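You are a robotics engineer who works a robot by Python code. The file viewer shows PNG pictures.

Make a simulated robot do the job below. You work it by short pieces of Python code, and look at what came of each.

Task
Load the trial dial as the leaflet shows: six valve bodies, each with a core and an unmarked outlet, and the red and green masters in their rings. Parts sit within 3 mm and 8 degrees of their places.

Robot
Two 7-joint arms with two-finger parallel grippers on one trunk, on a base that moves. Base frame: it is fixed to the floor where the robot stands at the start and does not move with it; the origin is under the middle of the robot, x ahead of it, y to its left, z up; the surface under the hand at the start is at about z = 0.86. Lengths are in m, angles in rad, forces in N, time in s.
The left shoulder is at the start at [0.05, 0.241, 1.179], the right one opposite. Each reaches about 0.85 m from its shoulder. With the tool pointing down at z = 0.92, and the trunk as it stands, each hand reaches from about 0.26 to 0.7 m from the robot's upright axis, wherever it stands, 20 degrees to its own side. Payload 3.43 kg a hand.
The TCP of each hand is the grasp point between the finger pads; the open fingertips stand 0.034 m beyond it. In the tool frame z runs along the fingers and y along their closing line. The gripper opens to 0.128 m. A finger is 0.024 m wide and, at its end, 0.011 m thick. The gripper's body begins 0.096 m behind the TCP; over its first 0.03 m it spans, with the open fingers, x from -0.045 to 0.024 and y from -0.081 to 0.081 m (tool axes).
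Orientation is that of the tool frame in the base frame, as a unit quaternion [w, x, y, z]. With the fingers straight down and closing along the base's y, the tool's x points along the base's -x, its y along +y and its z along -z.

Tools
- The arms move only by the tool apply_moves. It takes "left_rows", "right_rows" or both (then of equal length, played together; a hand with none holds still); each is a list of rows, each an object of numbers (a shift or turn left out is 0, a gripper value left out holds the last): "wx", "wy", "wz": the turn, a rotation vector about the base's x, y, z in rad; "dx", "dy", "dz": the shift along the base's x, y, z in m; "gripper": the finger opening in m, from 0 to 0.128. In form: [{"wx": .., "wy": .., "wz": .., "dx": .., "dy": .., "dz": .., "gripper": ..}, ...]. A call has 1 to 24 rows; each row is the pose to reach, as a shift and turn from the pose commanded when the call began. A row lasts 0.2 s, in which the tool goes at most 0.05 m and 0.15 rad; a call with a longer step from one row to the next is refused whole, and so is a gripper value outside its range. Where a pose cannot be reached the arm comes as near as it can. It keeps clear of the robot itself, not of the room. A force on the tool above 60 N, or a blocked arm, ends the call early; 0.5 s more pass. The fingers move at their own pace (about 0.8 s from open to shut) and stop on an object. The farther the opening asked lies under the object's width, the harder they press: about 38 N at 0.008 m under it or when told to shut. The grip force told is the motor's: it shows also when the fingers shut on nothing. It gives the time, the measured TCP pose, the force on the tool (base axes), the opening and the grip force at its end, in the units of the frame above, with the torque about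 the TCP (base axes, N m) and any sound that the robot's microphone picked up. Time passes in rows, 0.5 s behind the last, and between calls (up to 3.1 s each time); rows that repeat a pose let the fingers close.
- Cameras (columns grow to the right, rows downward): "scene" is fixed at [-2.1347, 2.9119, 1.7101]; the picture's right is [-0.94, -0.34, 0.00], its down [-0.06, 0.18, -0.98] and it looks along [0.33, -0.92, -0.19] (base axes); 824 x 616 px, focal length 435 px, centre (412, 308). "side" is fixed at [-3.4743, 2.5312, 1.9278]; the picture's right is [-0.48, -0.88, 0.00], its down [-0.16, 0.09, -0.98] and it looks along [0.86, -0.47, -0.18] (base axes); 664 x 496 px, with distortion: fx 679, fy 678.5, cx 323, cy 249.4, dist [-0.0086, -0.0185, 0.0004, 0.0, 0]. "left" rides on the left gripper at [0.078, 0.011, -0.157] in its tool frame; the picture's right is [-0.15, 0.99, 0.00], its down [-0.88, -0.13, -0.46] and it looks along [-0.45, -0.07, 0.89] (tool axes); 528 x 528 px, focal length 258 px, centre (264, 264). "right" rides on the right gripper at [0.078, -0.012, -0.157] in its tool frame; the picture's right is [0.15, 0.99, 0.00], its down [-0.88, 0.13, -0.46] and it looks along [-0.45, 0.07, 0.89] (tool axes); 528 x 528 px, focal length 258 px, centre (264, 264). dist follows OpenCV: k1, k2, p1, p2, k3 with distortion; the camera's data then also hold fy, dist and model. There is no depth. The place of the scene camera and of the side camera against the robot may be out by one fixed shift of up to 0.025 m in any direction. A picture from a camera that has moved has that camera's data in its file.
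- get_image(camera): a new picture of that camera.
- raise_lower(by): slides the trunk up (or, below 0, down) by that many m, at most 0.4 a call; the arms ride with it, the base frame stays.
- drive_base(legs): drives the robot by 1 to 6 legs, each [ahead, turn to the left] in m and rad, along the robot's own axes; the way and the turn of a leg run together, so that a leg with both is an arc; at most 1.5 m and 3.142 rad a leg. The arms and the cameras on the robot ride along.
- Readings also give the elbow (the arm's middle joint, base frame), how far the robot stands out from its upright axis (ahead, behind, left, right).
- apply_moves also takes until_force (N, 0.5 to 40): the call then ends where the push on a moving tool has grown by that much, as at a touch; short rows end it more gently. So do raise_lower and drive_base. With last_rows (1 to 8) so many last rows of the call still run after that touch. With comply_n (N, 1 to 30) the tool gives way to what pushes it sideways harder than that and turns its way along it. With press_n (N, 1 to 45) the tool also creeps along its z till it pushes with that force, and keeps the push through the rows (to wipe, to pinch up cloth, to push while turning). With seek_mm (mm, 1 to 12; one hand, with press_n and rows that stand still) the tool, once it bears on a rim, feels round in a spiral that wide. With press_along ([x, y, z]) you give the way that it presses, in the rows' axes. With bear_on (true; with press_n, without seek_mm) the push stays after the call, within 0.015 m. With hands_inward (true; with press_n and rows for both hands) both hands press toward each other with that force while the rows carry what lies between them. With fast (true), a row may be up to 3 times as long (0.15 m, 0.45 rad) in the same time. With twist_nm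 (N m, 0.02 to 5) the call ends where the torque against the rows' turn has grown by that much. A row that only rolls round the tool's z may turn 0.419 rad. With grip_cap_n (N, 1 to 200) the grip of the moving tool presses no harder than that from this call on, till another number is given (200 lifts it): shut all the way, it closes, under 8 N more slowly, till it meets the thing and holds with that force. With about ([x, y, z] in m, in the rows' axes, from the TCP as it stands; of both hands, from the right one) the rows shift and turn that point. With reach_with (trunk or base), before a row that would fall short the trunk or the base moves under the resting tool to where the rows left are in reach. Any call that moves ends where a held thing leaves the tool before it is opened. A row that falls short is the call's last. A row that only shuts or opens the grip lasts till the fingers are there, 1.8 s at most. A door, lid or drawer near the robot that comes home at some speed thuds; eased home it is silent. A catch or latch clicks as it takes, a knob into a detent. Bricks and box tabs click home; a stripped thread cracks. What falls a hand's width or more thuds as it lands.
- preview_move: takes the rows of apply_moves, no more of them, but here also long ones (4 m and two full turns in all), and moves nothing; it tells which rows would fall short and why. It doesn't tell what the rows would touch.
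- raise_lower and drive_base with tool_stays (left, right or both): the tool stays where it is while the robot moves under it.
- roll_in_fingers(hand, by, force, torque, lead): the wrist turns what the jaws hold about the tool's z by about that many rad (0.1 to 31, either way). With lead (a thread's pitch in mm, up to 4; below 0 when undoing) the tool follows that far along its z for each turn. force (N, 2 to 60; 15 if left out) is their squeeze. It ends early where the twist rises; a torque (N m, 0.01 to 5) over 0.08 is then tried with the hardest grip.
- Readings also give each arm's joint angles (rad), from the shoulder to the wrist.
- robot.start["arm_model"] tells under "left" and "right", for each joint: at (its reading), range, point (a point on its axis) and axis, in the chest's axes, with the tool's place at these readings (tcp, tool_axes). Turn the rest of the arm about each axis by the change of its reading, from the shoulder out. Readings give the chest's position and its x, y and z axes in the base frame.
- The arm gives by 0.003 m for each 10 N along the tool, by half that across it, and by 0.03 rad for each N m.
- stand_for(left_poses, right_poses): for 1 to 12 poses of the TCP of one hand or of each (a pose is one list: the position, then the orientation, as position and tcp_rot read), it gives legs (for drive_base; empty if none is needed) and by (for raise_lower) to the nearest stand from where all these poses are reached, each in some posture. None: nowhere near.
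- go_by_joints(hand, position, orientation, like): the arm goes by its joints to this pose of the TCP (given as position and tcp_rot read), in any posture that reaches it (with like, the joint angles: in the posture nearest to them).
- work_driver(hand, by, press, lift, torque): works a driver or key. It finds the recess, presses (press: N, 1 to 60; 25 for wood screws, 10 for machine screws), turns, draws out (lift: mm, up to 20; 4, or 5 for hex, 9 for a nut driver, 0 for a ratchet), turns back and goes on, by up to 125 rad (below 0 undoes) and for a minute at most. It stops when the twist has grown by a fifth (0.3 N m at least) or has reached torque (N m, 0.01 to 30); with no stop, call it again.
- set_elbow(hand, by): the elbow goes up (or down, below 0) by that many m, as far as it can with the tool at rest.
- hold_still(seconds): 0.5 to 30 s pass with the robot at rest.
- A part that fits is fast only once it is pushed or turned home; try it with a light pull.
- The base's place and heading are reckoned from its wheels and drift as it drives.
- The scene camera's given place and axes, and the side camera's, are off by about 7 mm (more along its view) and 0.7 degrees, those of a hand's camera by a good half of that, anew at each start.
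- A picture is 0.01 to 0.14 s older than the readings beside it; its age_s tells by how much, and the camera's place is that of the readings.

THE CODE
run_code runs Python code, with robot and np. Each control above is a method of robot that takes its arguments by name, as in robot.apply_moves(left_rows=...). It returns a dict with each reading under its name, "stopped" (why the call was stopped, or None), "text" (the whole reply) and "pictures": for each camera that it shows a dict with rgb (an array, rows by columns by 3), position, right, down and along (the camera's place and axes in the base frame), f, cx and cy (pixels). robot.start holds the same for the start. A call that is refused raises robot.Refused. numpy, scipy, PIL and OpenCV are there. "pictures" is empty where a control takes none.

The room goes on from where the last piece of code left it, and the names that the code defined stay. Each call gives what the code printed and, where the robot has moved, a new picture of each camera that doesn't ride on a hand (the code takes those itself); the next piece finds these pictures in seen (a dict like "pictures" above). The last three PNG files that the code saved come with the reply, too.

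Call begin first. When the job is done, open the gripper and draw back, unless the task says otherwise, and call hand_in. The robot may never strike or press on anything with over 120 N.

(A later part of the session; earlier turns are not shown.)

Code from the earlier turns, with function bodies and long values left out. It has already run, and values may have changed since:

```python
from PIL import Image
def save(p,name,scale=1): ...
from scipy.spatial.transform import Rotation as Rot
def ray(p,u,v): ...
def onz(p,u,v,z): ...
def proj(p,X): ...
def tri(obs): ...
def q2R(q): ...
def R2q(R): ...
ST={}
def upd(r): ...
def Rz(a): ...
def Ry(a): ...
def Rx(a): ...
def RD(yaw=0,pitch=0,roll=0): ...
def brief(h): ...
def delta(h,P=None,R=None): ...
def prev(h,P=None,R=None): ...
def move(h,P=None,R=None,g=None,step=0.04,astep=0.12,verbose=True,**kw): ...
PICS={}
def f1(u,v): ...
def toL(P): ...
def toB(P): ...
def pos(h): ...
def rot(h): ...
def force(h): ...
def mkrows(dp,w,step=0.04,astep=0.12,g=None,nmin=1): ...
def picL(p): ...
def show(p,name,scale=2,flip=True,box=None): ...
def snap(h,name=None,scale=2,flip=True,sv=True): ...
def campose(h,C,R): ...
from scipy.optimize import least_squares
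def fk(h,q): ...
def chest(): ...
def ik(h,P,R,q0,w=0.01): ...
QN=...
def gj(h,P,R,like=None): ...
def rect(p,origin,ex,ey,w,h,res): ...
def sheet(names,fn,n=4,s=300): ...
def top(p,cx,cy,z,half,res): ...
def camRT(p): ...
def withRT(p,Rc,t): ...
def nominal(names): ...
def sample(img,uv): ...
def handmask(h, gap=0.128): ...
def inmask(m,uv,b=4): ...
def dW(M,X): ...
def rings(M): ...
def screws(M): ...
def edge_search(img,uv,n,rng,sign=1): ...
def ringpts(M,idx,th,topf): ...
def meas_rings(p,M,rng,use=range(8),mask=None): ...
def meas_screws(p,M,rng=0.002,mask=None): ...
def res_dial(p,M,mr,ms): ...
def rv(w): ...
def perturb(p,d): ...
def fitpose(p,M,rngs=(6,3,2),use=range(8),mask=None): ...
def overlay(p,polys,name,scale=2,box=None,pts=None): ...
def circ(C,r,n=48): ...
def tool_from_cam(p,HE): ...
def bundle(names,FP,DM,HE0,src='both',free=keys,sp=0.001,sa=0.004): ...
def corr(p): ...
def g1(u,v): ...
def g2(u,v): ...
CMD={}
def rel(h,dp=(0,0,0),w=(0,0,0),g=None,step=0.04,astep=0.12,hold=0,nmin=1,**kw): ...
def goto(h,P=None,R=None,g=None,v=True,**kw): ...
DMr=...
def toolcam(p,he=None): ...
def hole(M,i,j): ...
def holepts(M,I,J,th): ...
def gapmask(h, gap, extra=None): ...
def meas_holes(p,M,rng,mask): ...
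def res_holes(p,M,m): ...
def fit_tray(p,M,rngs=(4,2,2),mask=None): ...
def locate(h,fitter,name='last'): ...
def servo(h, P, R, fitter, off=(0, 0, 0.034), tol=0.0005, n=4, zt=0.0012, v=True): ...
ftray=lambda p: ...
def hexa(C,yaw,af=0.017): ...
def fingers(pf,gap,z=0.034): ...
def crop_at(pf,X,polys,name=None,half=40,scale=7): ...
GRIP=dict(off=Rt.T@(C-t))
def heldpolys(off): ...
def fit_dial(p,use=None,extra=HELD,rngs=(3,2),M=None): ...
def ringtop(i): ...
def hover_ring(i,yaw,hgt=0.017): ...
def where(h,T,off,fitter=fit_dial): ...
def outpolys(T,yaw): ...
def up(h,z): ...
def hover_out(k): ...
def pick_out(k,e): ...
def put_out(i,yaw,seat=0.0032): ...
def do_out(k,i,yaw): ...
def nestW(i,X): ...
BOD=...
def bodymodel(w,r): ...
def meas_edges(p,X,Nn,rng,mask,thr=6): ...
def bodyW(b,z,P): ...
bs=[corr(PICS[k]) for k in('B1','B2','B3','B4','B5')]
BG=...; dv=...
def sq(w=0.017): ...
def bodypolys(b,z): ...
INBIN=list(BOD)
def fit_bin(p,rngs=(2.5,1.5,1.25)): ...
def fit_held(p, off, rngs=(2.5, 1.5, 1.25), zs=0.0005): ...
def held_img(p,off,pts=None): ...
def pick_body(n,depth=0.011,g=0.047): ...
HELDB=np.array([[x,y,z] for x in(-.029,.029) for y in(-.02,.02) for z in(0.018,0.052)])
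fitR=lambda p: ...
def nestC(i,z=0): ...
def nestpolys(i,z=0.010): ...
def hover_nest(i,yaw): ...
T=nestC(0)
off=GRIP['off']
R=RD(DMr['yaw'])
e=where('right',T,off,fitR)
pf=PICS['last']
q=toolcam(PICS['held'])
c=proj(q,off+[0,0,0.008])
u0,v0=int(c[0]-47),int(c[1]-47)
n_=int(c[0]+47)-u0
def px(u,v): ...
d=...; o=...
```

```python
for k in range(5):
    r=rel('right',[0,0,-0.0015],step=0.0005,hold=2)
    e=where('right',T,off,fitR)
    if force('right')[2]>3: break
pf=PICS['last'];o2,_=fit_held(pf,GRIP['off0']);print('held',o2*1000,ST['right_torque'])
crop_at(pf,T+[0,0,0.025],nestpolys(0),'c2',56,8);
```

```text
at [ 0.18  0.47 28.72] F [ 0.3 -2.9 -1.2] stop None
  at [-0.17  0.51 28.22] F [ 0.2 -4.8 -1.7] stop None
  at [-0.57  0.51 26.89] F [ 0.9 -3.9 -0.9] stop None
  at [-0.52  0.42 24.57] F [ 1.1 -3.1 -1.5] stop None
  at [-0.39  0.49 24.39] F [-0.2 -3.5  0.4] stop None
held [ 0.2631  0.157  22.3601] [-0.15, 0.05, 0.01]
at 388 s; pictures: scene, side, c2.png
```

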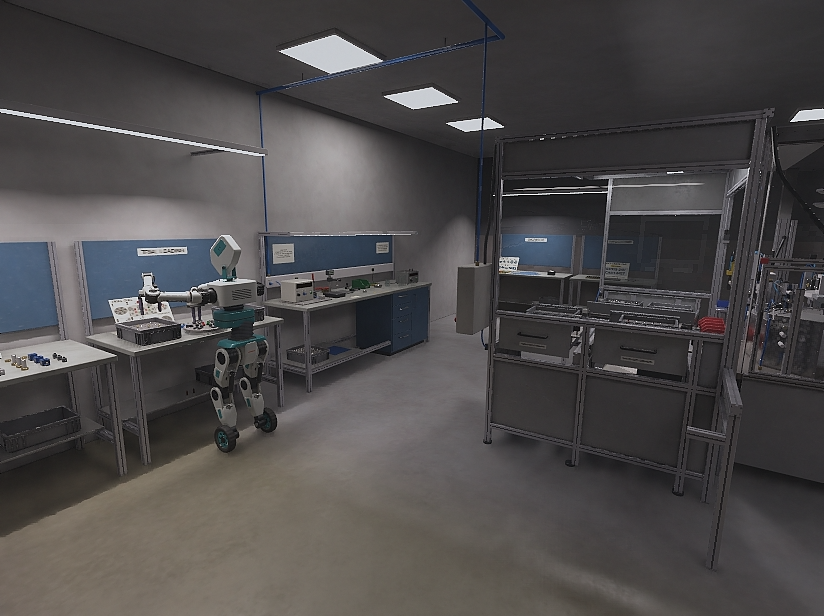

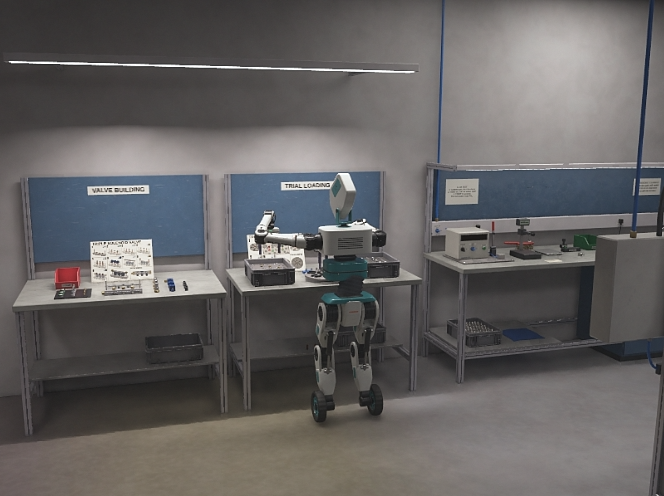

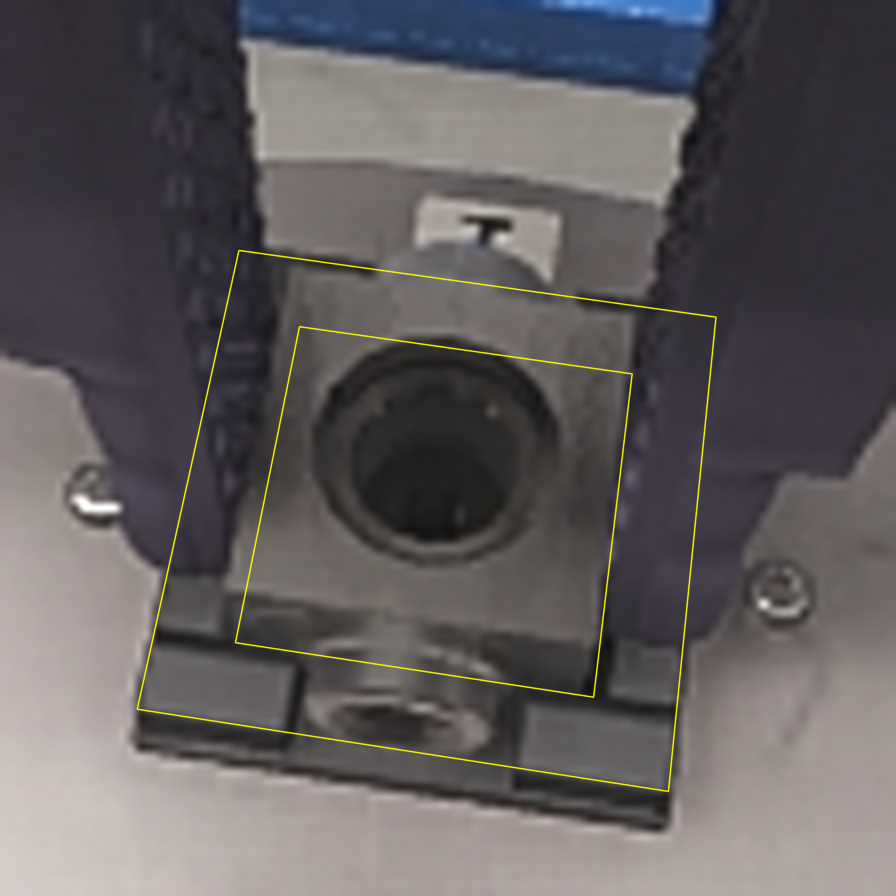

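```python
rel('right',[0,-0.0005,-0.0012],step=0.0005,hold=2);e=where('right',T,off,fitR)
rel('right',g=0.046,hold=2);print(brief('right'))
rel('right',[0,0,0.035],step=0.01)
pf,t,Rt=locate('right',fitR);CMD['right']=(t,Rt)
c=nestC(0,0.024);crop_at(pf,c,nestpolys(0)+bodypolys([c[0],c[1],0],c[2]),'c1',56,8);
```

```text
at [-0.47  0.49 24.29] F [ 1.  -2.5  3.9] stop None
right p=[0.5435 0.0001 0.9434] gap=0.046 gf=0.1 F=[-0.1, 0.2, 0.0] T=[-0.03, -0.03, 0.02] stop=None
at 392 s; pictures: scene, side, c1.png
```

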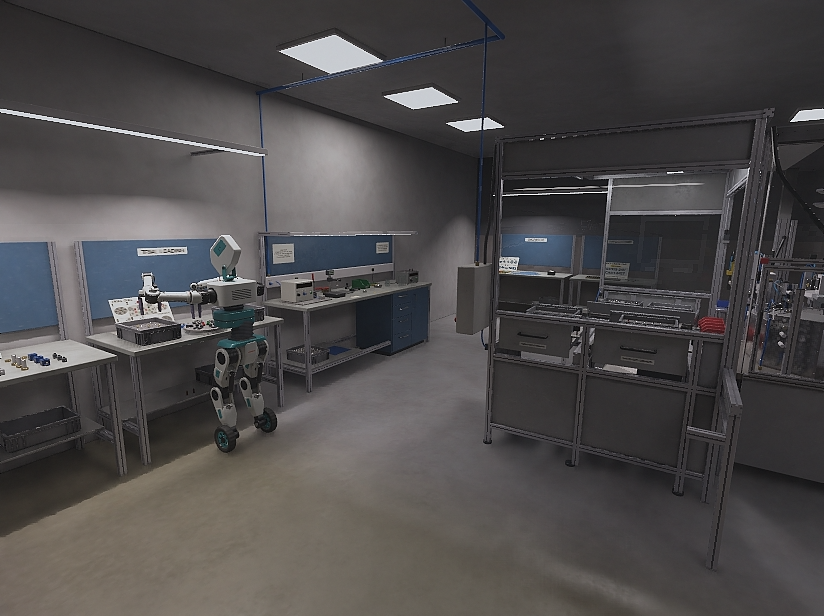

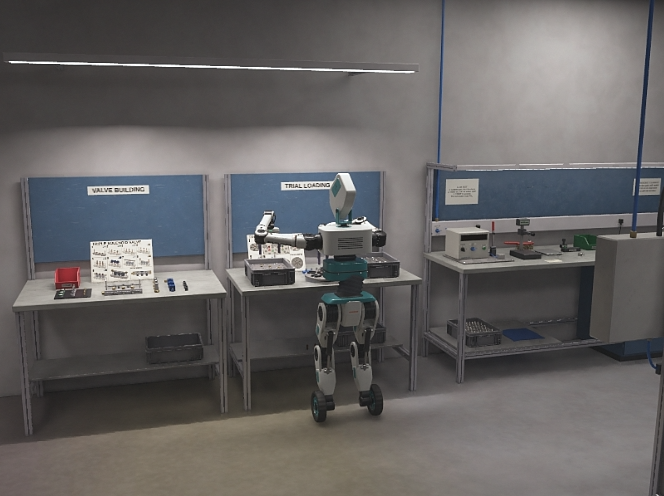

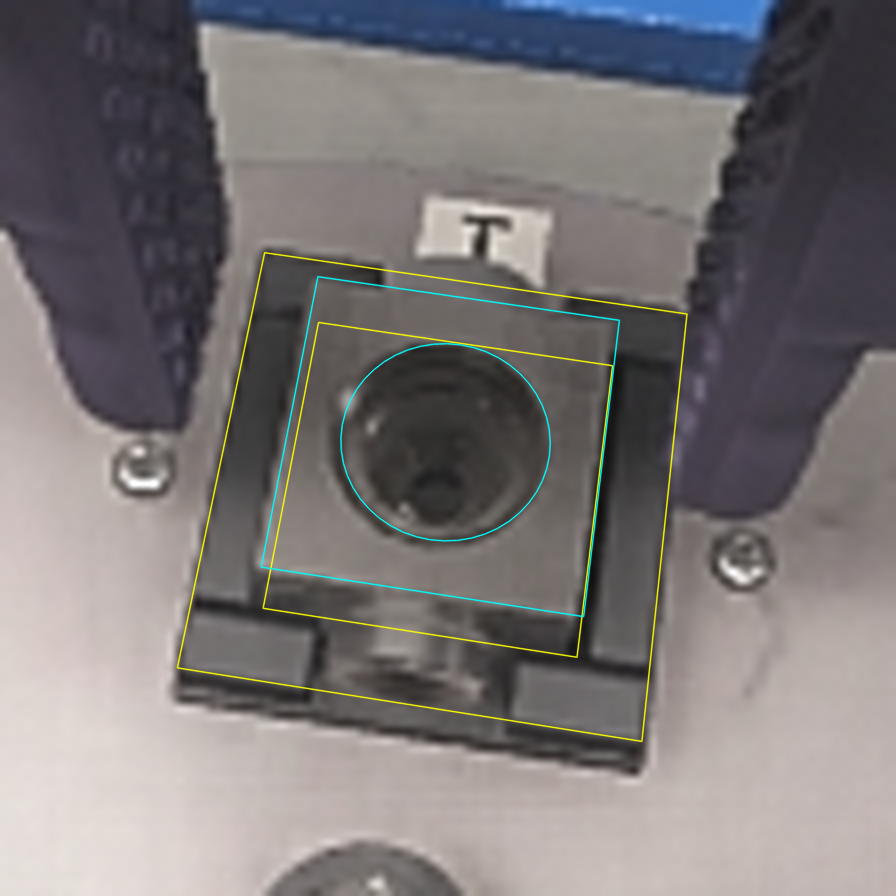

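```python
YAW={'right':0.0}
def travel(h,P,yaw,g=None):
    # level move with an explicit, unwrapped turn
    cur=np.degrees(np.arctan2(-CMD[h][1][1,0],-CMD[h][1][0,0]));cur+=360*np.round((YAW[h]-cur)/360)
    n=int(np.ceil(max(abs(yaw-cur),1)/130));P0=CMD[h][0].copy()
    for k in range(1,n+1):
        r=goto(h,P0+(np.array(P)-P0)*k/n,RD(cur+(yaw-cur)*k/n),g=g,v=False,step=0.035)
        if r['stopped']: raise Exception(r['text'])
    YAW[h]=yaw
    if np.linalg.norm(pos(h)-P)>0.012: raise Exception('fell short '+ST['text'])
for i,y in((1,60),(2,-240),(3,-180),(4,-120),(5,-60)):
    q0=QN['right'].copy();q0[6]=-1.8-np.radians(y)
    print(i,ik('right',nestC(i,0.05),RD(y),q0))
def pick_body(n,depth=0.0105,g=0.047):
    b=BOD[n];C=np.array([b[0],b[1],BG['z']]);R=RD(b[2]);h='right'
    up(h,1.08);travel(h,[C[0],C[1],1.08],b[2],g=g)
    goto(h,C+[0,0,0.034+0.015],R,g=g,v=False)
    pf,e=servo(h,C+[0,0,0.008],R,fit_bin,tol=0.0012,zt=0.002,n=2,v=False);CMD[h]=(pf['t'],pf['Rt'])
    a=crop_at(pf,C,bodypolys(b,BG['z']))
    r=rel(h,np.r_[e[:2]*0.7,-0.008-depth+e[2]+0.001],step=0.004,until_force=5)
    if r['stopped']: print(r['text']);raise Exception('stopped')
    pf,e=servo(h,C-[0,0,depth],R,fit_bin,tol=0.0009,zt=0.001,n=2);CMD[h]=(pf['t'],pf['Rt'])
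    rel(h,g=0.02,hold=2);print(brief(h))
    if not 0.030<ST['right_finger_gap']<0.0345: raise Exception('odd gap')
    pf,t,Rt=locate(h,fit_bin);off=Rt.T@(C-t);print('off',off*1000)
    r=rel(h,[0,0,0.012],step=0.003,until_force=12)
    if r['stopped']: print(r['text']);raise Exception('stopped')
    rel(h,[0,0,0.04],step=0.015);INBIN.remove(n)
    p=snap(h,'held',sv=False);off[1]=0;o2,pts=fit_held(p,off);print(brief(h),'held',o2*1000)
    GRIP['off']=o2;GRIP['off0']=off
    return np.hstack([a,held_img(p,o2)])
def put_body(i,yaw):
    h='right';T=nestC(i);R=RD(yaw+DMr['yaw']);off=GRIP['off']
    up(h,1.08);travel(h,[T[0],T[1],1.08],yaw)
    goto(h,T+[0,0,0.058]-R@off,R,v=False)
    pf,e=servo(h,T+[0,0,0.045],R,fitR,off=off,tol=0.0015,zt=0.002,n=1);CMD[h]=(pf['t'],pf['Rt'])
    o2,_=fit_held(pf,GRIP['off0']);print('held',o2*1000,pf['q'])
    if np.linalg.norm(o2-off)>0.0012: raise Exception('moved in hand')
    for attempt in range(4):
        pf,e=servo(h,T+[0,0,0.0328],R,fitR,off=off,tol=0.0005,n=5);CMD[h]=(pf['t'],pf['Rt'])
        r=rel(h,np.r_[e[:2]*0.5,-0.0115+e[2]],step=0.0007,until_force=5.5);e=where(h,T,off,fitR)
        if e[2]>0.0255:
            r=rel(h,np.r_[-e[:2]*0.6,-(e[2]-0.0215)],step=0.0006,until_force=7);e=where(h,T,off,fitR)
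        if e[2]<0.0257: break
        print('not in; again');rel(h,[0,0,0.003])
    else: raise Exception('not seated')
    rel(h,g=0.046,hold=2);rel(h,[0,0,0.035],step=0.01)
    pf,t,Rt=locate(h,fitR);CMD[h]=(t,Rt);c=nestC(i,0.024)
    return crop_at(pf,c,nestpolys(i)+bodypolys([c[0],c[1],60*i],c[2]),None,56,5)
a=pick_body('D');b=put_body(5,-60);Image.fromarray(np.hstack([a,b])).save('c1.png')
```

```text
1 (array([ 1.5625, -0.1616, -1.6172,  1.0322, -1.5657,  1.5206, -2.982 ]), np.float64(0.0005401583902922725), np.float64(0.018253517533341004), array([ 0.3529, -0.1709,  1.1952]))
2 (array([ 1.663 , -0.0794, -1.7129,  1.5327, -1.4722,  1.4257,  2.6457]), np.float64(3.069673530982469e-06), np.float64(6.174320974194669e-05), array([ 0.3566, -0.1962,  1.2242]))
3 (array([ 1.651 ,  0.2393, -1.6947,  2.0375, -1.548 ,  1.4423,  1.792 ]), np.float64(4.288041374648567e-06), np.float64(0.00013586457772611816), array([ 0.3553, -0.2947,  1.2207]))
4 (array([ 1.6514,  0.5884, -1.7126,  2.0651, -1.5575,  1.4538,  0.424 ]), np.float64(3.7471941548326453e-06), np.float64(0.00012260220645702945), array([ 0.3184, -0.3961,  1.2175]))
5 (array([ 1.6445,  0.461 , -1.721 ,  1.585 , -1.506 ,  1.4527, -0.9791]), np.float64(2.2625713062006274e-06), np.float64(5.303553655498335e-05), array([ 0.3361, -0.3607,  1.2168]))
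  servo [-0.24  0.34 -2.06] [0.25 0.03 0.23] vs reading [ 0.4 -0.5  0. ]
  servo [-0.29  0.31 -0.02] [ 0.28 -0.06  0.2 ] vs reading [-0.5 -0.2 -1.1]
right p=[ 0.4967 -0.393   0.9872] gap=0.0341 gf=37.7 F=[0.0, 0.4, -0.1] T=[0.02, 0.0, -0.01] stop=None
off [ 0.2251  0.3044 23.4813]
right p=[ 0.4956 -0.3919  1.0375] gap=0.0341 gf=38.1 F=[-0.1, -0.6, -1.9] T=[0.03, -0.01, -0.02] stop=None held [ 0.4498 -0.0361 23.4061]
  servo [  1.24  -2.16 -14.17] [-0.36  0.26  0.  ] vs reading [ 0.8  0.5 -0.1]
  servo [-0.76  1.31  0.25] [-0.05 -0.2   0.04] vs reading [ 0.   0.8 -0.3]
held [ 0.1253  0.0997 23.5676] (220, 5, 0.22)
  servo [ -0.76   1.31 -11.95] [-0.05 -0.2   0.03] vs reading [ 0.   0.8 -0.3]
  servo [-0.75  0.42  0.88] [-0.09 -0.15 -0.  ] vs reading [ 0.  -0.1 -0.2]
  servo [-0.45  0.32  0.54] [-0.02 -0.16 -0.01] vs reading [ 0.  -0.1 -0.1]
  servo [ 0.33  0.92 -0.53] [-0.09 -0.15 -0.02] vs reading [ 0.4  0.8 -0.2]
  servo [-0.45 -1.01  0.3 ] [-0.05 -0.19  0.04] vs reading [0.7 0.2 0.3]
  servo [-0.4  -1.13  0.4 ] [-0.04 -0.19 -0.  ] vs reading [0.7 0.2 0.3]
  at [-0.74  0.05 23.78] F [ 0.6  0.2 -1.4] stop None
at 416 s; pictures: scene, side, c1.png
```

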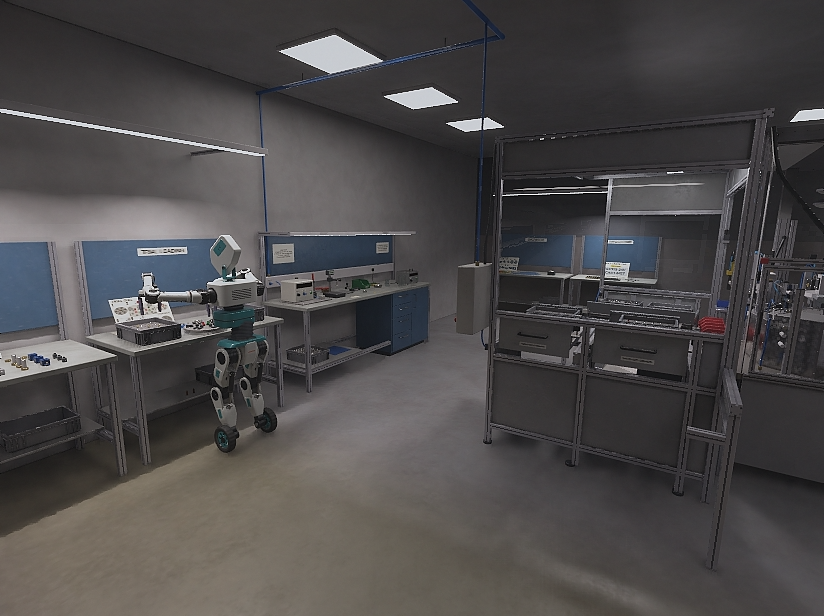

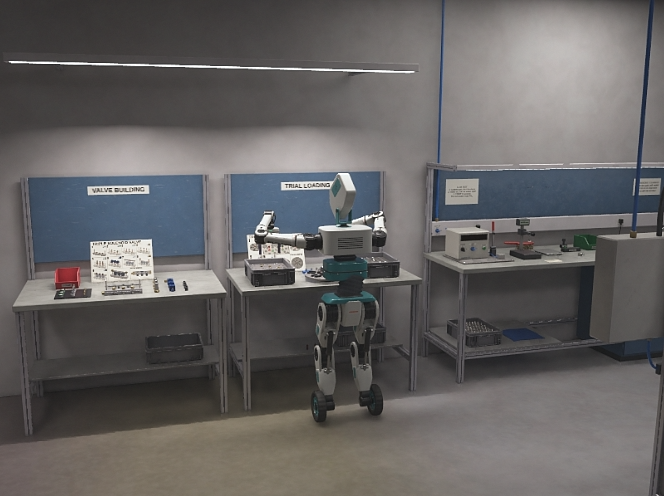

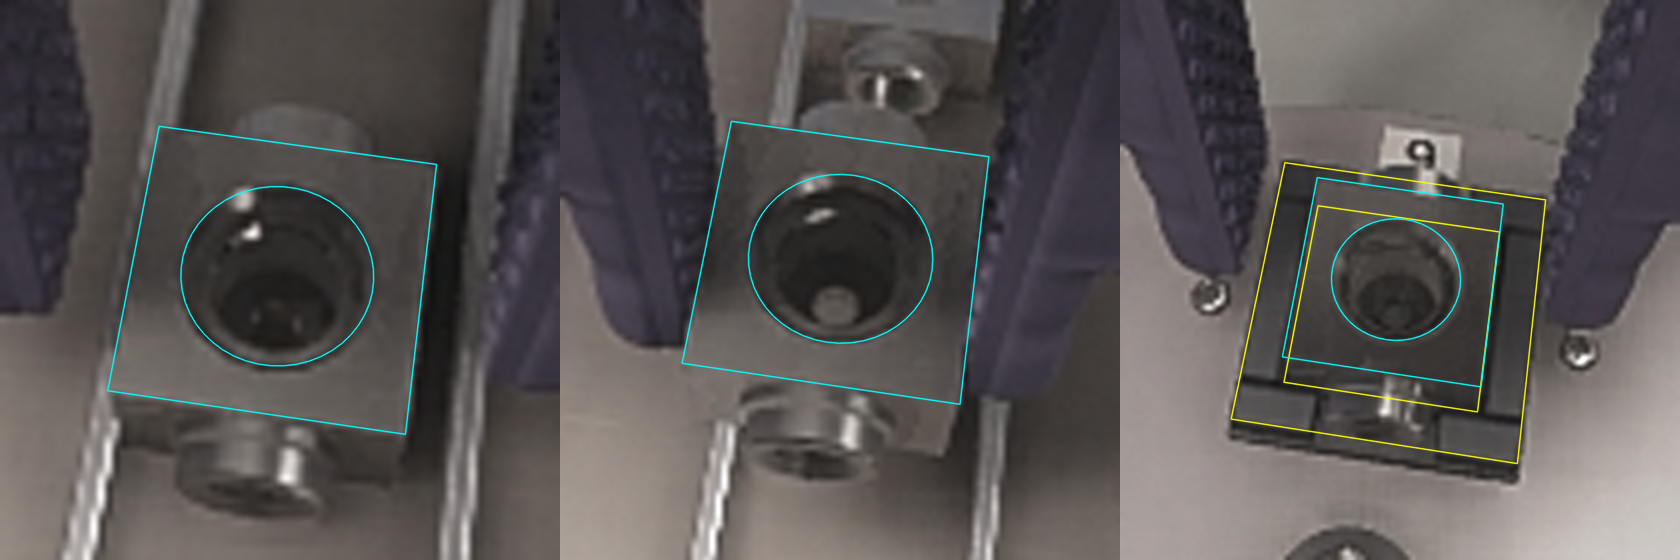

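```python
h='right';b=BOD['B'];C=np.array([b[0],b[1],BG['z']]);yw=b[2]-90;R=RD(yw)
up(h,1.08);travel(h,[C[0],C[1],1.08],yw,g=0.066)
goto(h,C+[0,0,0.034+0.015],R,v=False)
pf,e=servo(h,C+[0,0,0.008],R,fit_bin,tol=0.0012,zt=0.002,n=2);CMD[h]=(pf['t'],pf['Rt'])
r=rel(h,np.r_[e[:2]*0.7,-0.008-0.015+e[2]+0.001],step=0.003,until_force=5);print(r['stopped'])
pf,e=servo(h,C-[0,0,0.015],R,fit_bin,tol=0.001,zt=0.001,n=2);CMD[h]=(pf['t'],pf['Rt'])
crop_at(pf,C,bodypolys(b,BG['z'])+fingers(pf,0.066),'c1',70,6);
```

```text
right p=[ 0.4059 -0.3875  1.0747] gap=0.0659 gf=0.1 F=[-0.7, -1.2, 0.5] T=[0.01, 0.02, 0.01] stop=None err [-0.3 -1.9  5.3] [-0.01  0.16 -0.02]
right p=[ 0.4036 -0.385   1.01  ] gap=0.0659 gf=0.2 F=[0.2, 0.4, -0.2] T=[0.02, 0.04, 0.0] stop=None err [ 2.  -4.5  1.9] [ 0.16  0.01 -0.18]
  servo [ 2.53 -3.35 -5.32] [ 0.16  0.04 -0.18] vs reading [-0.1 -0.3 -0.2]
  servo [-0.58  1.51 -1.47] [ 0.09 -0.06 -0.07] vs reading [0.5 0.4 0.1]
  servo [-1.08  0.49  0.76] [ 0.18  0.11 -0.14] vs reading [ 0.2 -0.   0.3]
None
  servo [-0.73  2.22 -1.65] [ 0.2   0.11 -0.23] vs reading [-0.2  0.1 -0.2]
  servo [-0.11  0.01 -0.42] [ 0.29  0.1  -0.27] vs reading [-0.2 -0.1 -0.3]
at 424 s; pictures: scene, side, c1.png
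```

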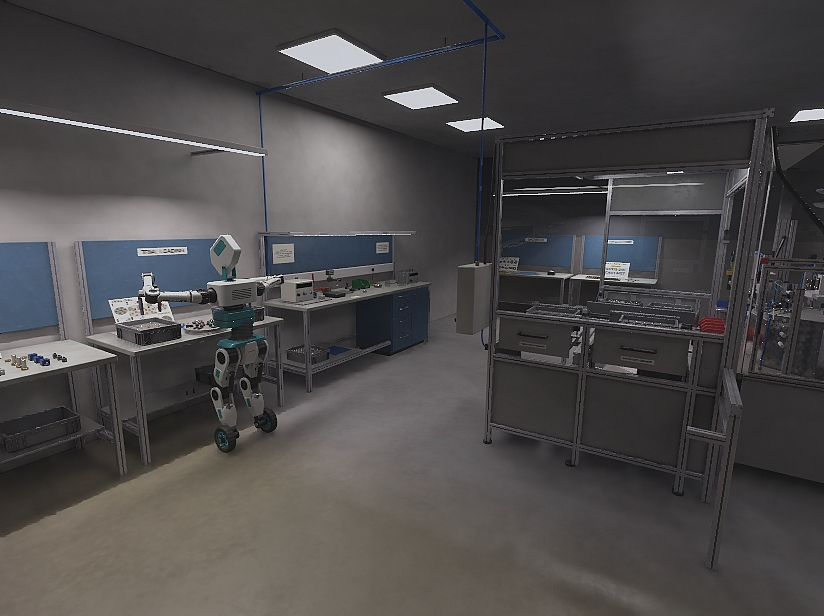

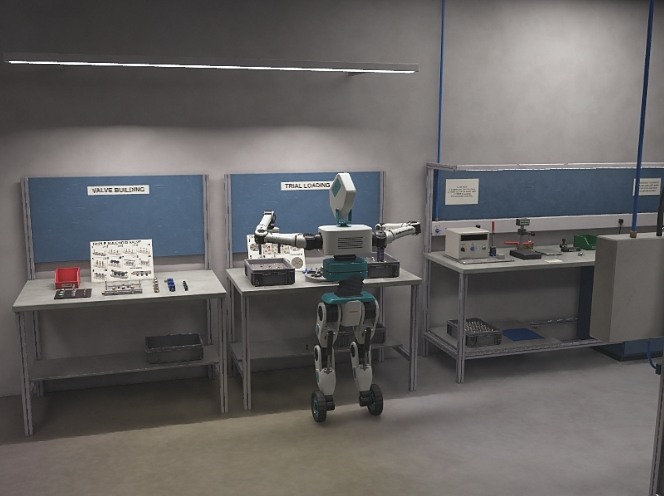

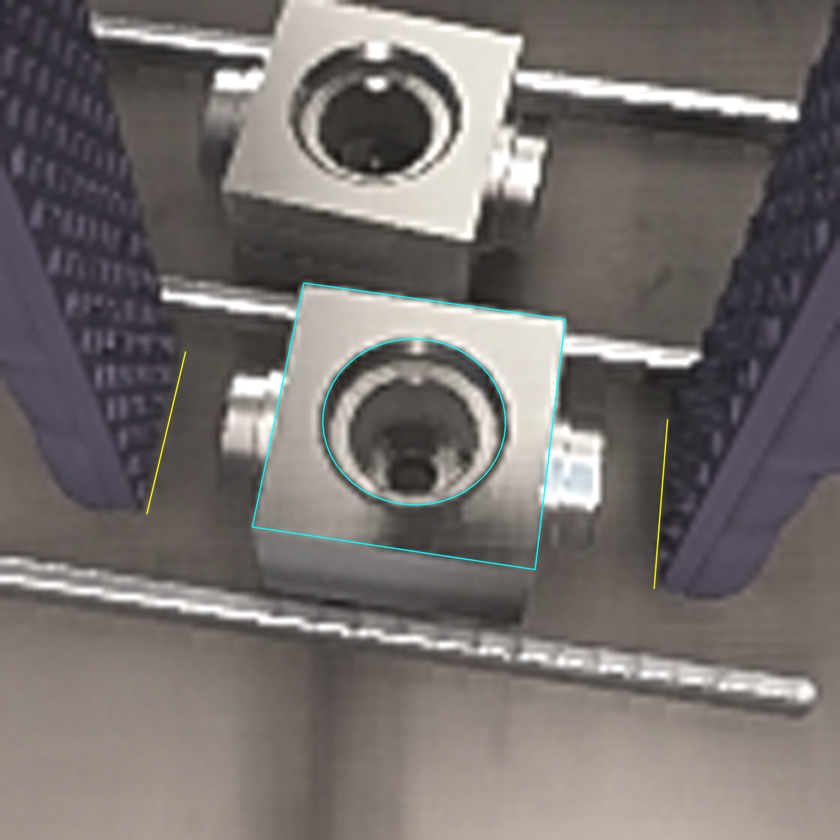

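```python
rel(h,g=0.038,hold=2);print(brief(h))
assert 0.044<ST['right_finger_gap']<0.053
pf,t,Rt=locate(h,fit_bin);off=Rt.T@(C-t);print(off)
rel(h,[0,0,0.012],step=0.003,until_force=12);INBIN.remove('B')
d=Rz(-4.4)@[0.075,0,0];rel(h,d,step=0.01,until_force=8);print(brief(h))
C2=C+d
pf,e=servo(h,C2+[0,0,0.008],R,fit_bin,off=off,tol=0.001,n=2)
r=rel(h,[0,0,-0.011],step=0.001,until_force=4.5);e=where(h,C2,off,fit_bin)
if e[2]<0.002:
    rel(h,g=0.064,hold=2);rel(h,[0,0,0.035],step=0.01)
    BOD['B']=np.array([C2[0]+e[0],C2[1]+e[1],b[2]])
pf,t,Rt=locate(h,fit_bin);CMD[h]=(t,Rt)
crop_at(pf,C2,bodypolys(BOD['B'],BG['z'])+bodypolys(BOD['C'],BG['z'])+bodypolys(BOD['F'],BG['z']),'c1',130,4);
```

```text
right p=[ 0.4065 -0.3892  0.9823] gap=0.0473 gf=35.8 F=[-0.1, -0.1, 0.5] T=[0.02, 0.0, 0.01] stop=None
[-0.0001  0.0001  0.0196]
right p=[ 0.4821 -0.3954  0.9931] gap=0.0473 gf=36.3 F=[0.3, 0.3, -2.9] T=[0.02, 0.01, 0.0] stop=None
  servo [-3.17  1.43 -2.04] [ 0.19  0.06 -0.2 ] vs reading [ 1.3 -0.6 -1.2]
  servo [-0.26 -0.81  0.43] [ 0.23  0.13 -0.23] vs reading [ 0.9 -0.7 -1.2]
  at [-1.6   1.96 -0.98] F [0.2 1.  2.8] stop None
at 436 s; pictures: scene, side, c1.png
```

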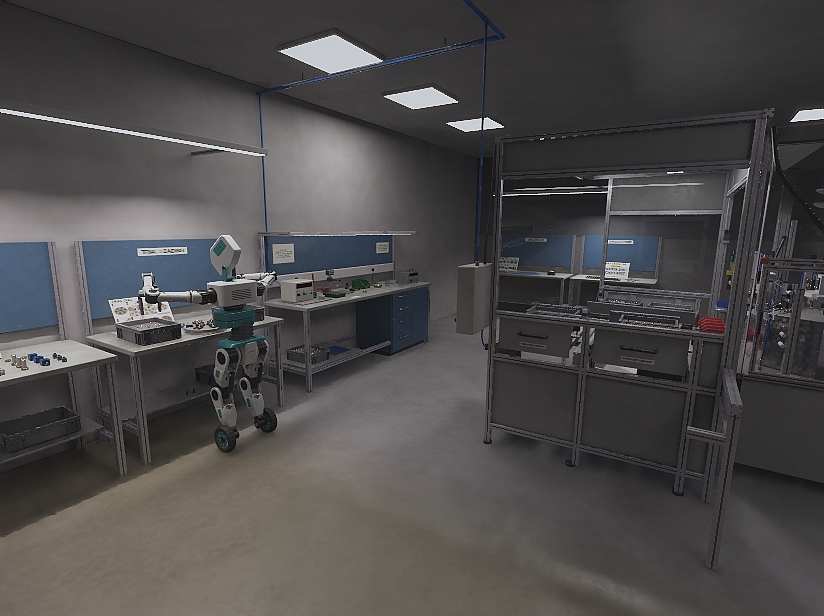

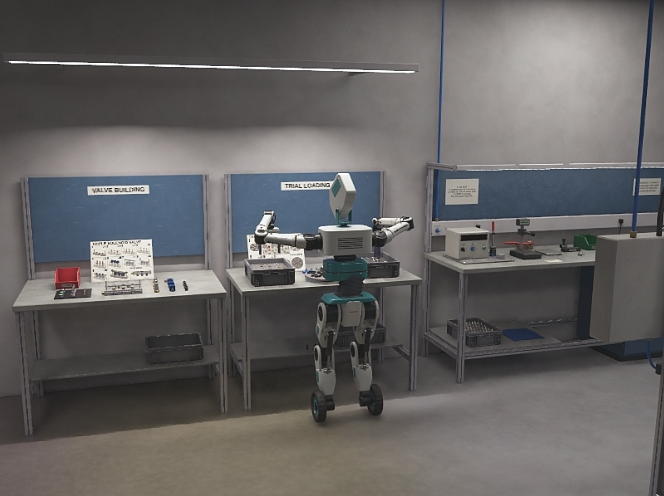

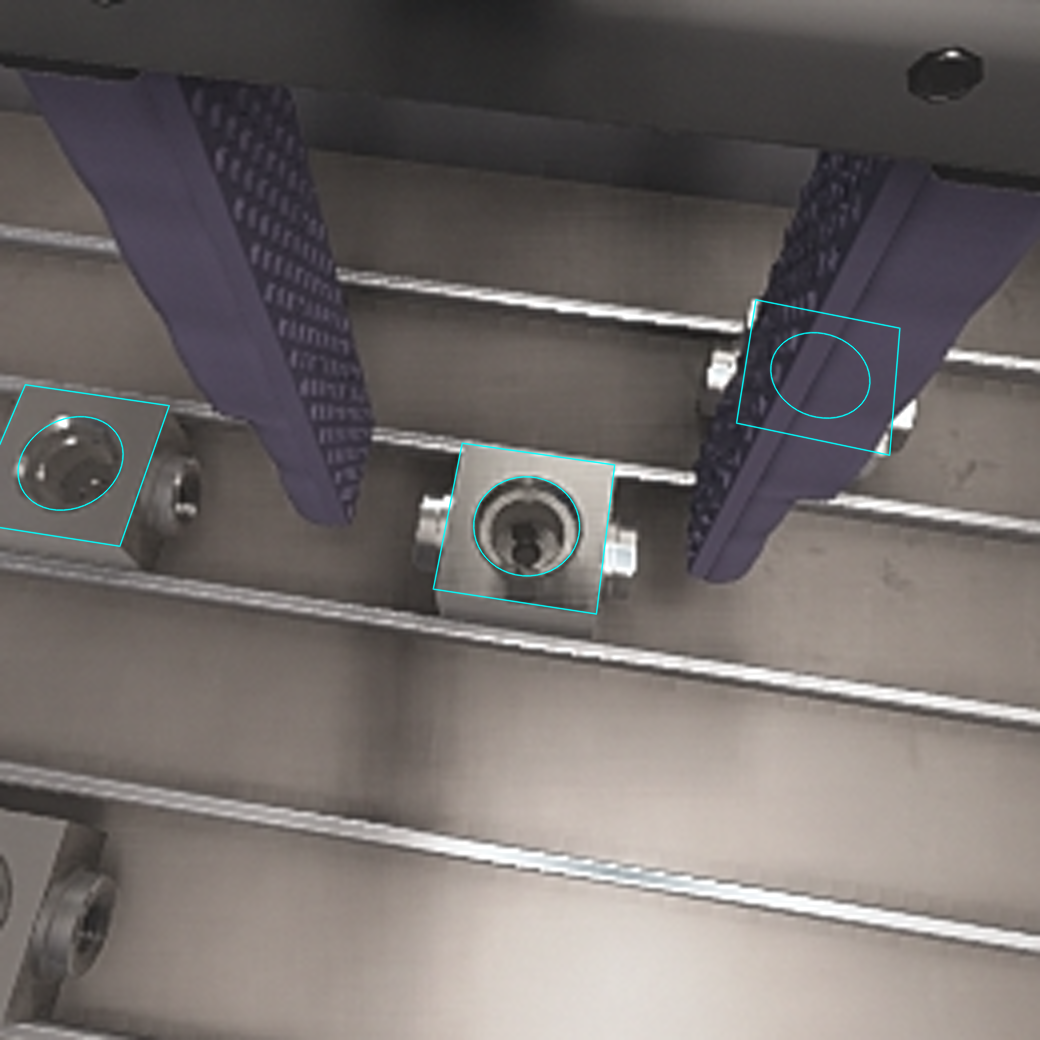

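```python
INBIN.append('B')
a=pick_body('E');b=put_body(1,-120);Image.fromarray(np.hstack([a,b])).save('c1.png')
overlay(PICS['last'],[],'c2',2,None,PICS['last']['pts']);
```

```text
right p=[ 0.4781 -0.3925  1.0851] gap=0.0642 gf=0.0 F=[-0.6, -0.7, 0.3] T=[0.03, 0.01, -0.02] stop=None err [ 0.9 -0.2 -5.1] [-0.09 -0.11  0.  ]
  servo [ 0.64  0.04 -1.28] [0.31 0.21 0.01] vs reading [ 0.3 -0.5 -0.8]
  servo [ 0.01 -0.48 -0.38] [0.32 0.22 0.  ] vs reading [ 0.5 -0.9 -0.6]
right p=[ 0.5781 -0.3129  0.9875] gap=0.0339 gf=37.9 F=[-0.6, -1.3, 0.5] T=[-0.06, 0.0, 0.04] stop=None
off [ 0.0872  0.5257 23.6522]
right p=[ 0.5797 -0.3134  1.0401] gap=0.0339 gf=38.0 F=[0.0, 0.3, -2.6] T=[-0.01, 0.01, 0.0] stop=None held [ 0.1553  0.1155 23.681 ]
  servo [  1.78   3.21 -11.48] [-0.32  0.07 -0.04] vs reading [ 0.1 -0.9 -0.5]
  servo [ 0.42 -0.11 -0.74] [-0.21  0.02 -0.04] vs reading [-1.  -1.1  0.1]
held [-0.1515 -0.0395 23.8719] (57, 2, 0.21)
  servo [  0.41  -0.12 -12.96] [-0.21  0.01 -0.04] vs reading [-1.  -1.1  0.1]
  servo [ 0.15 -1.11 -0.43] [-0.26  0.03 -0.05] vs reading [-0.2 -1.1 -0.4]
  servo [-1.19 -0.45 -0.35] [-0.28  0.01 -0.09] vs reading [-0.8 -1.3  0.2]
  servo [-0.87 -0.25  0.1 ] [-0.2  -0.03 -0.01] vs reading [-0.9 -0.5 -0.1]
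  servo [ 0.56 -0.71  0.12] [-0.28  0.   -0.06] vs reading [ 0.1 -1.3  0.3]
  servo [-0.2   0.41  0.96] [-0.28  0.02 -0.09] vs reading [-0.3 -1.2 -0.1]
  at [ 0.09 -0.6  23.99] F [-1.2 -0.1 -2.2] stop stopped in row 16 (right hand): the forc
at 462 s; pictures: scene, side, c1.png, c2.png
```

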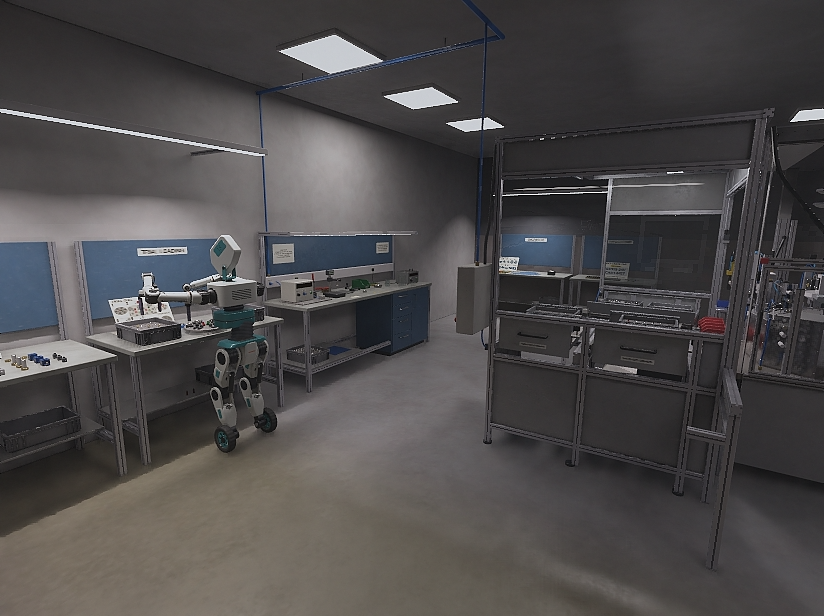

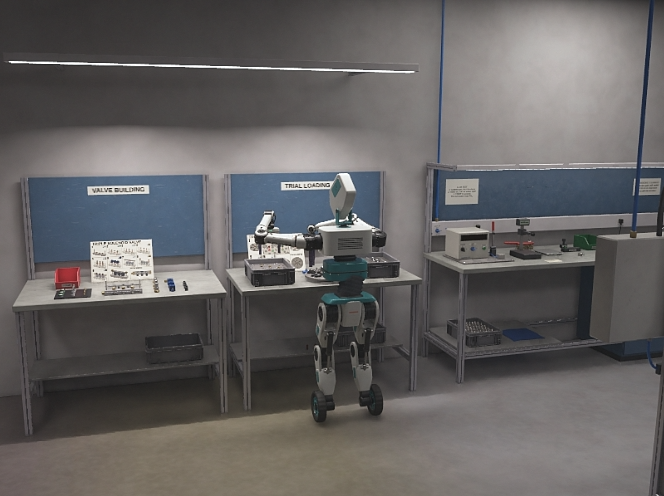

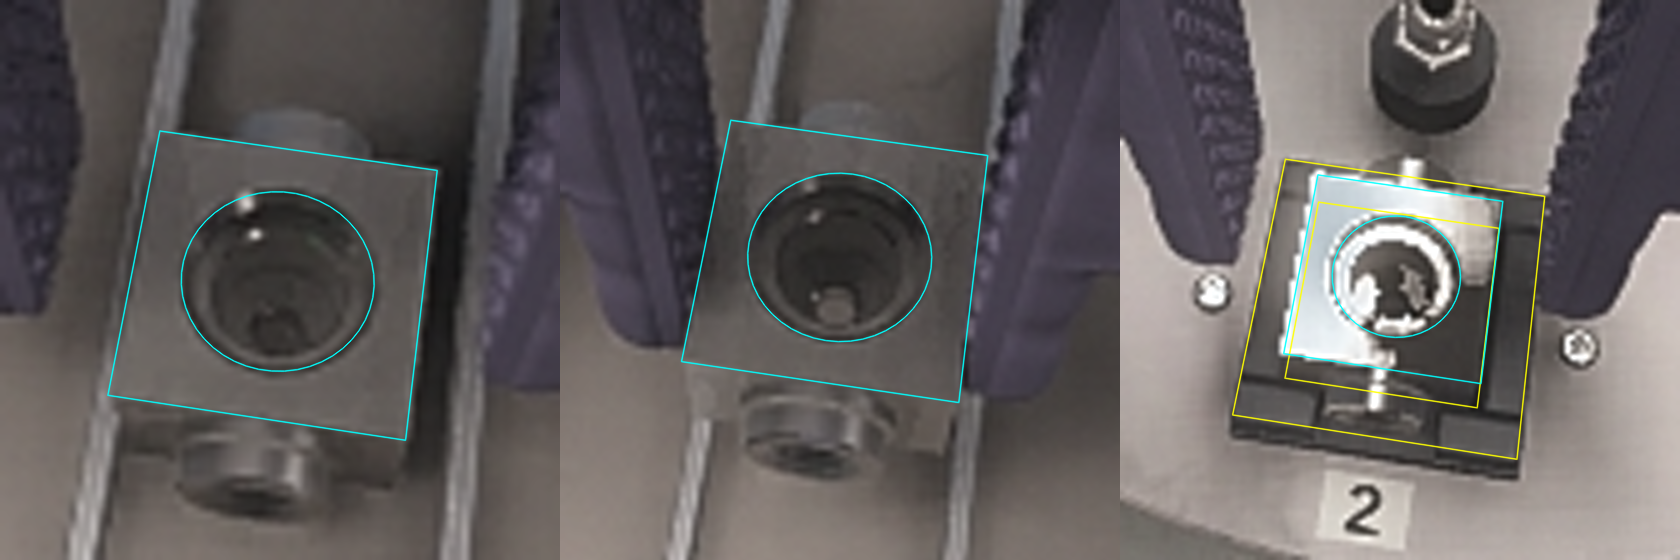

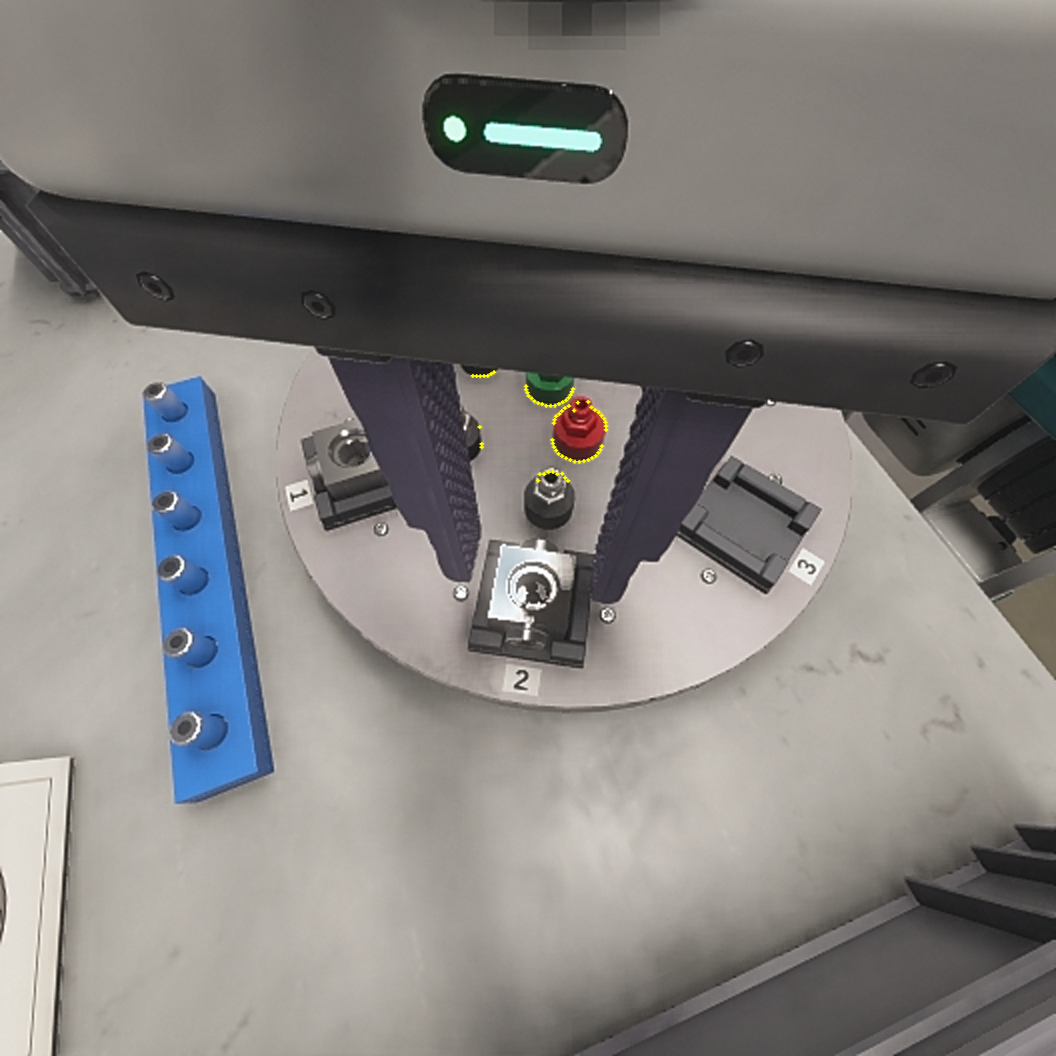

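```python
a=pick_body('F');b=put_body(2,-240);Image.fromarray(np.hstack([a,b])).save('c1.png')
print(ST['right_joint angles'])
```

```text
servo [0.55 0.24 0.17] [ 0.01 -0.18  0.19] vs reading [ 0.6 -1.2 -1.4]
right p=[ 0.5783 -0.3997  0.9879] gap=0.0341 gf=38.1 F=[-0.8, -1.2, 0.7] T=[-0.04, 0.03, -0.04] stop=None
off [-1.0792 -0.0266 23.2809]
right p=[ 0.5774 -0.3985  1.0405] gap=0.0341 gf=38.2 F=[0.2, -0.4, -2.3] T=[0.02, 0.0, 0.01] stop=None held [-1.102   0.0728 23.2445]
right p=[ 0.579  -0.3977  1.0846] gap=0.0341 gf=37.4 F=[-0.2, -0.7, -1.7] T=[0.02, -0.01, 0.0] stop=None err [ 0.1 -2.7 -4.6] [-0.    0.06 -0.11]
right p=[0.3673 0.1049 0.9807] gap=0.0341 gf=38.5 F=[0.4, -0.4, -1.6] T=[-0.05, 0.0, 0.01] stop=None err [ 1.4 -4.4 -2.8] [-0.26 -0.01 -0.21]
  servo [  0.31  -3.84 -14.94] [-0.23  0.02 -0.24] vs reading [ 1.  -1.  -0.2]
  servo [ 0.25  0.36 -0.4 ] [-0.18 -0.   -0.24] vs reading [-0.1  0.3  0.6]
held [-1.255   0.382  23.4767] (225, 5, 0.21)
  servo [  0.25   0.35 -12.52] [-0.16 -0.01 -0.24] vs reading [-0.1  0.3  0.5]
  servo [-1.18  0.39 -0.35] [-0.04 -0.04 -0.23] vs reading [ 0.8 -0.3 -0.2]
  servo [0.82 1.31 0.51] [ 0.    0.   -0.25] vs reading [ 0.4 -0.5  0.1]
  servo [ 0.03  0.03 -0.96] [ 0.   -0.04 -0.23] vs reading [-0.3 -1.2 -0.2]
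  at [ 0.74 -0.32 25.05] F [-0.3  0.  -2.6] stop stopped in row 17 (right hand): the forc
[2.166, -0.211, -2.103, 1.541, -0.864, 1.044, 2.431]
at 492 s; pictures: scene, side, c1.png
```

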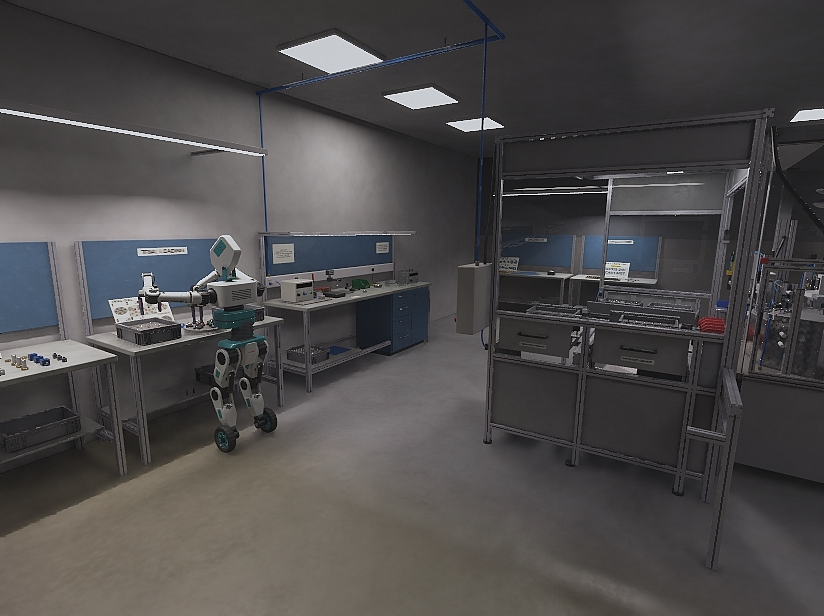

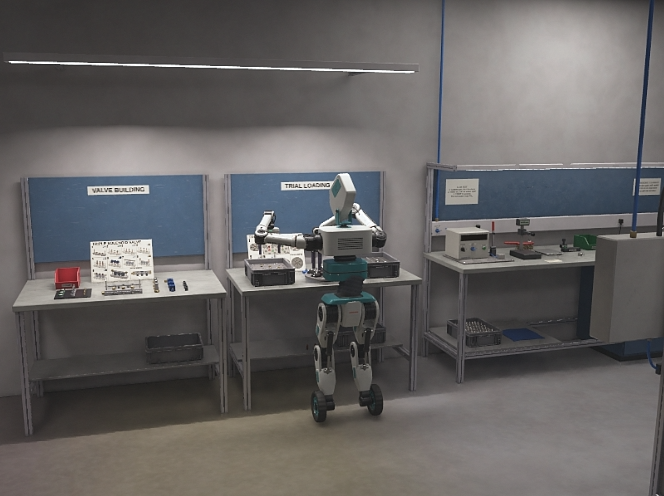

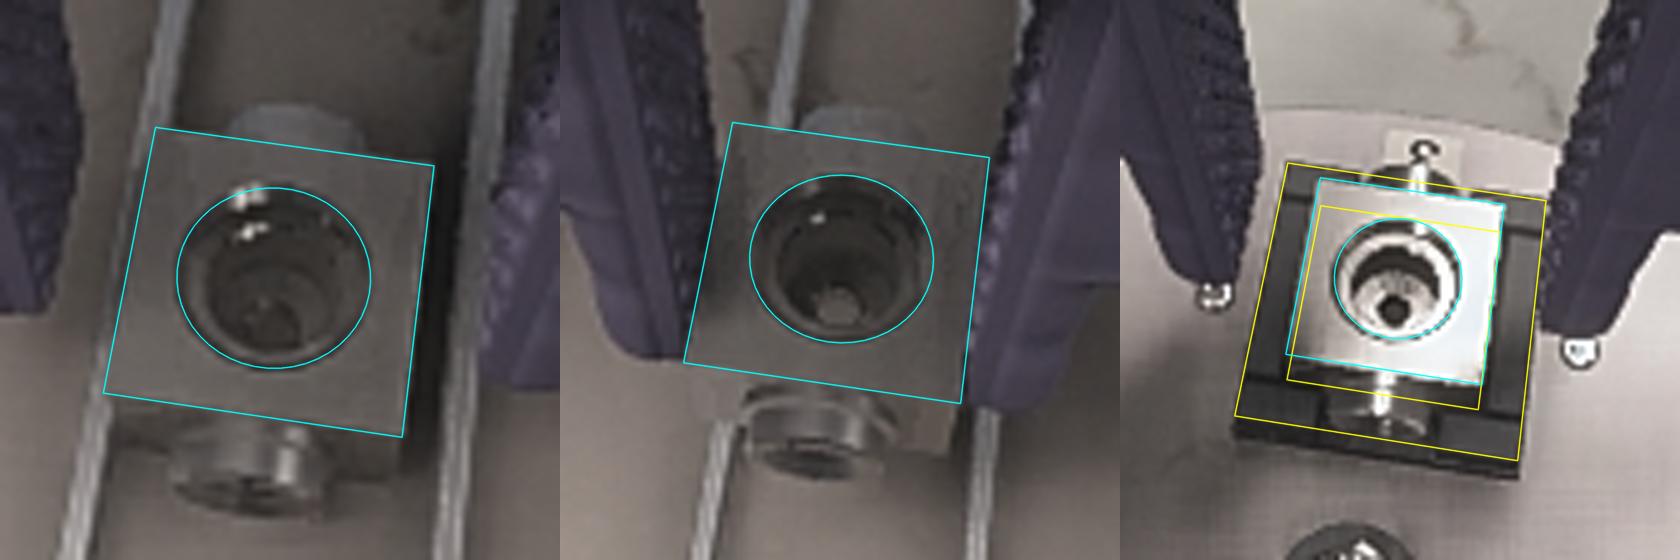

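```python
a=pick_body('B');b=put_body(3,-180);Image.fromarray(np.hstack([a,b])).save('c1.png')
print(ST['right_joint angles'])
```

```text
servo [-0.26 -0.25 -2.22] [ 0.15 -0.09 -0.07] vs reading [-0.1 -0.4  0.6]
  servo [0.29 1.26 0.02] [ 0.14 -0.1  -0.17] vs reading [-0.1  0.9  0.3]
  servo [-0.   -0.15 -0.01] [ 0.13 -0.08 -0.1 ] vs reading [0.4 0.4 0.6]
right p=[ 0.4787 -0.3935  0.9862] gap=0.0337 gf=37.9 F=[0.4, -0.4, 0.5] T=[-0.04, 0.01, 0.0] stop=None
off [-0.1291 -0.3191 23.6758]
right p=[ 0.4793 -0.3928  1.0374] gap=0.0337 gf=38.3 F=[-0.2, -0.6, -1.9] T=[-0.02, -0.02, -0.01] stop=None held [ 0.3532  0.1426 23.41  ]
  servo [ -3.83  -0.69 -11.16] [-0.   -0.12 -0.17] vs reading [0.7 0.7 0.3]
  servo [ 0.92  1.46 -0.67] [ 0.01 -0.06 -0.13] vs reading [ 0.4 -0.2  0.6]
held [ 0.1359  0.2068 23.7068] (221, 5, 0.16)
  servo [  0.91   1.46 -12.92] [ 0.02 -0.08 -0.14] vs reading [ 0.4 -0.2  0.6]
  servo [0.13 0.11 0.72] [-0.   -0.07 -0.15] vs reading [ 0.8 -0.   0.4]
  at [-1.32  0.66 23.15] F [ 1.1 -0.8 -0.8] stop None
[2.15, 0.131, -2.011, 2.042, -1.15, 1.042, 1.662]
at 524 s; pictures: scene, side, c1.png
```

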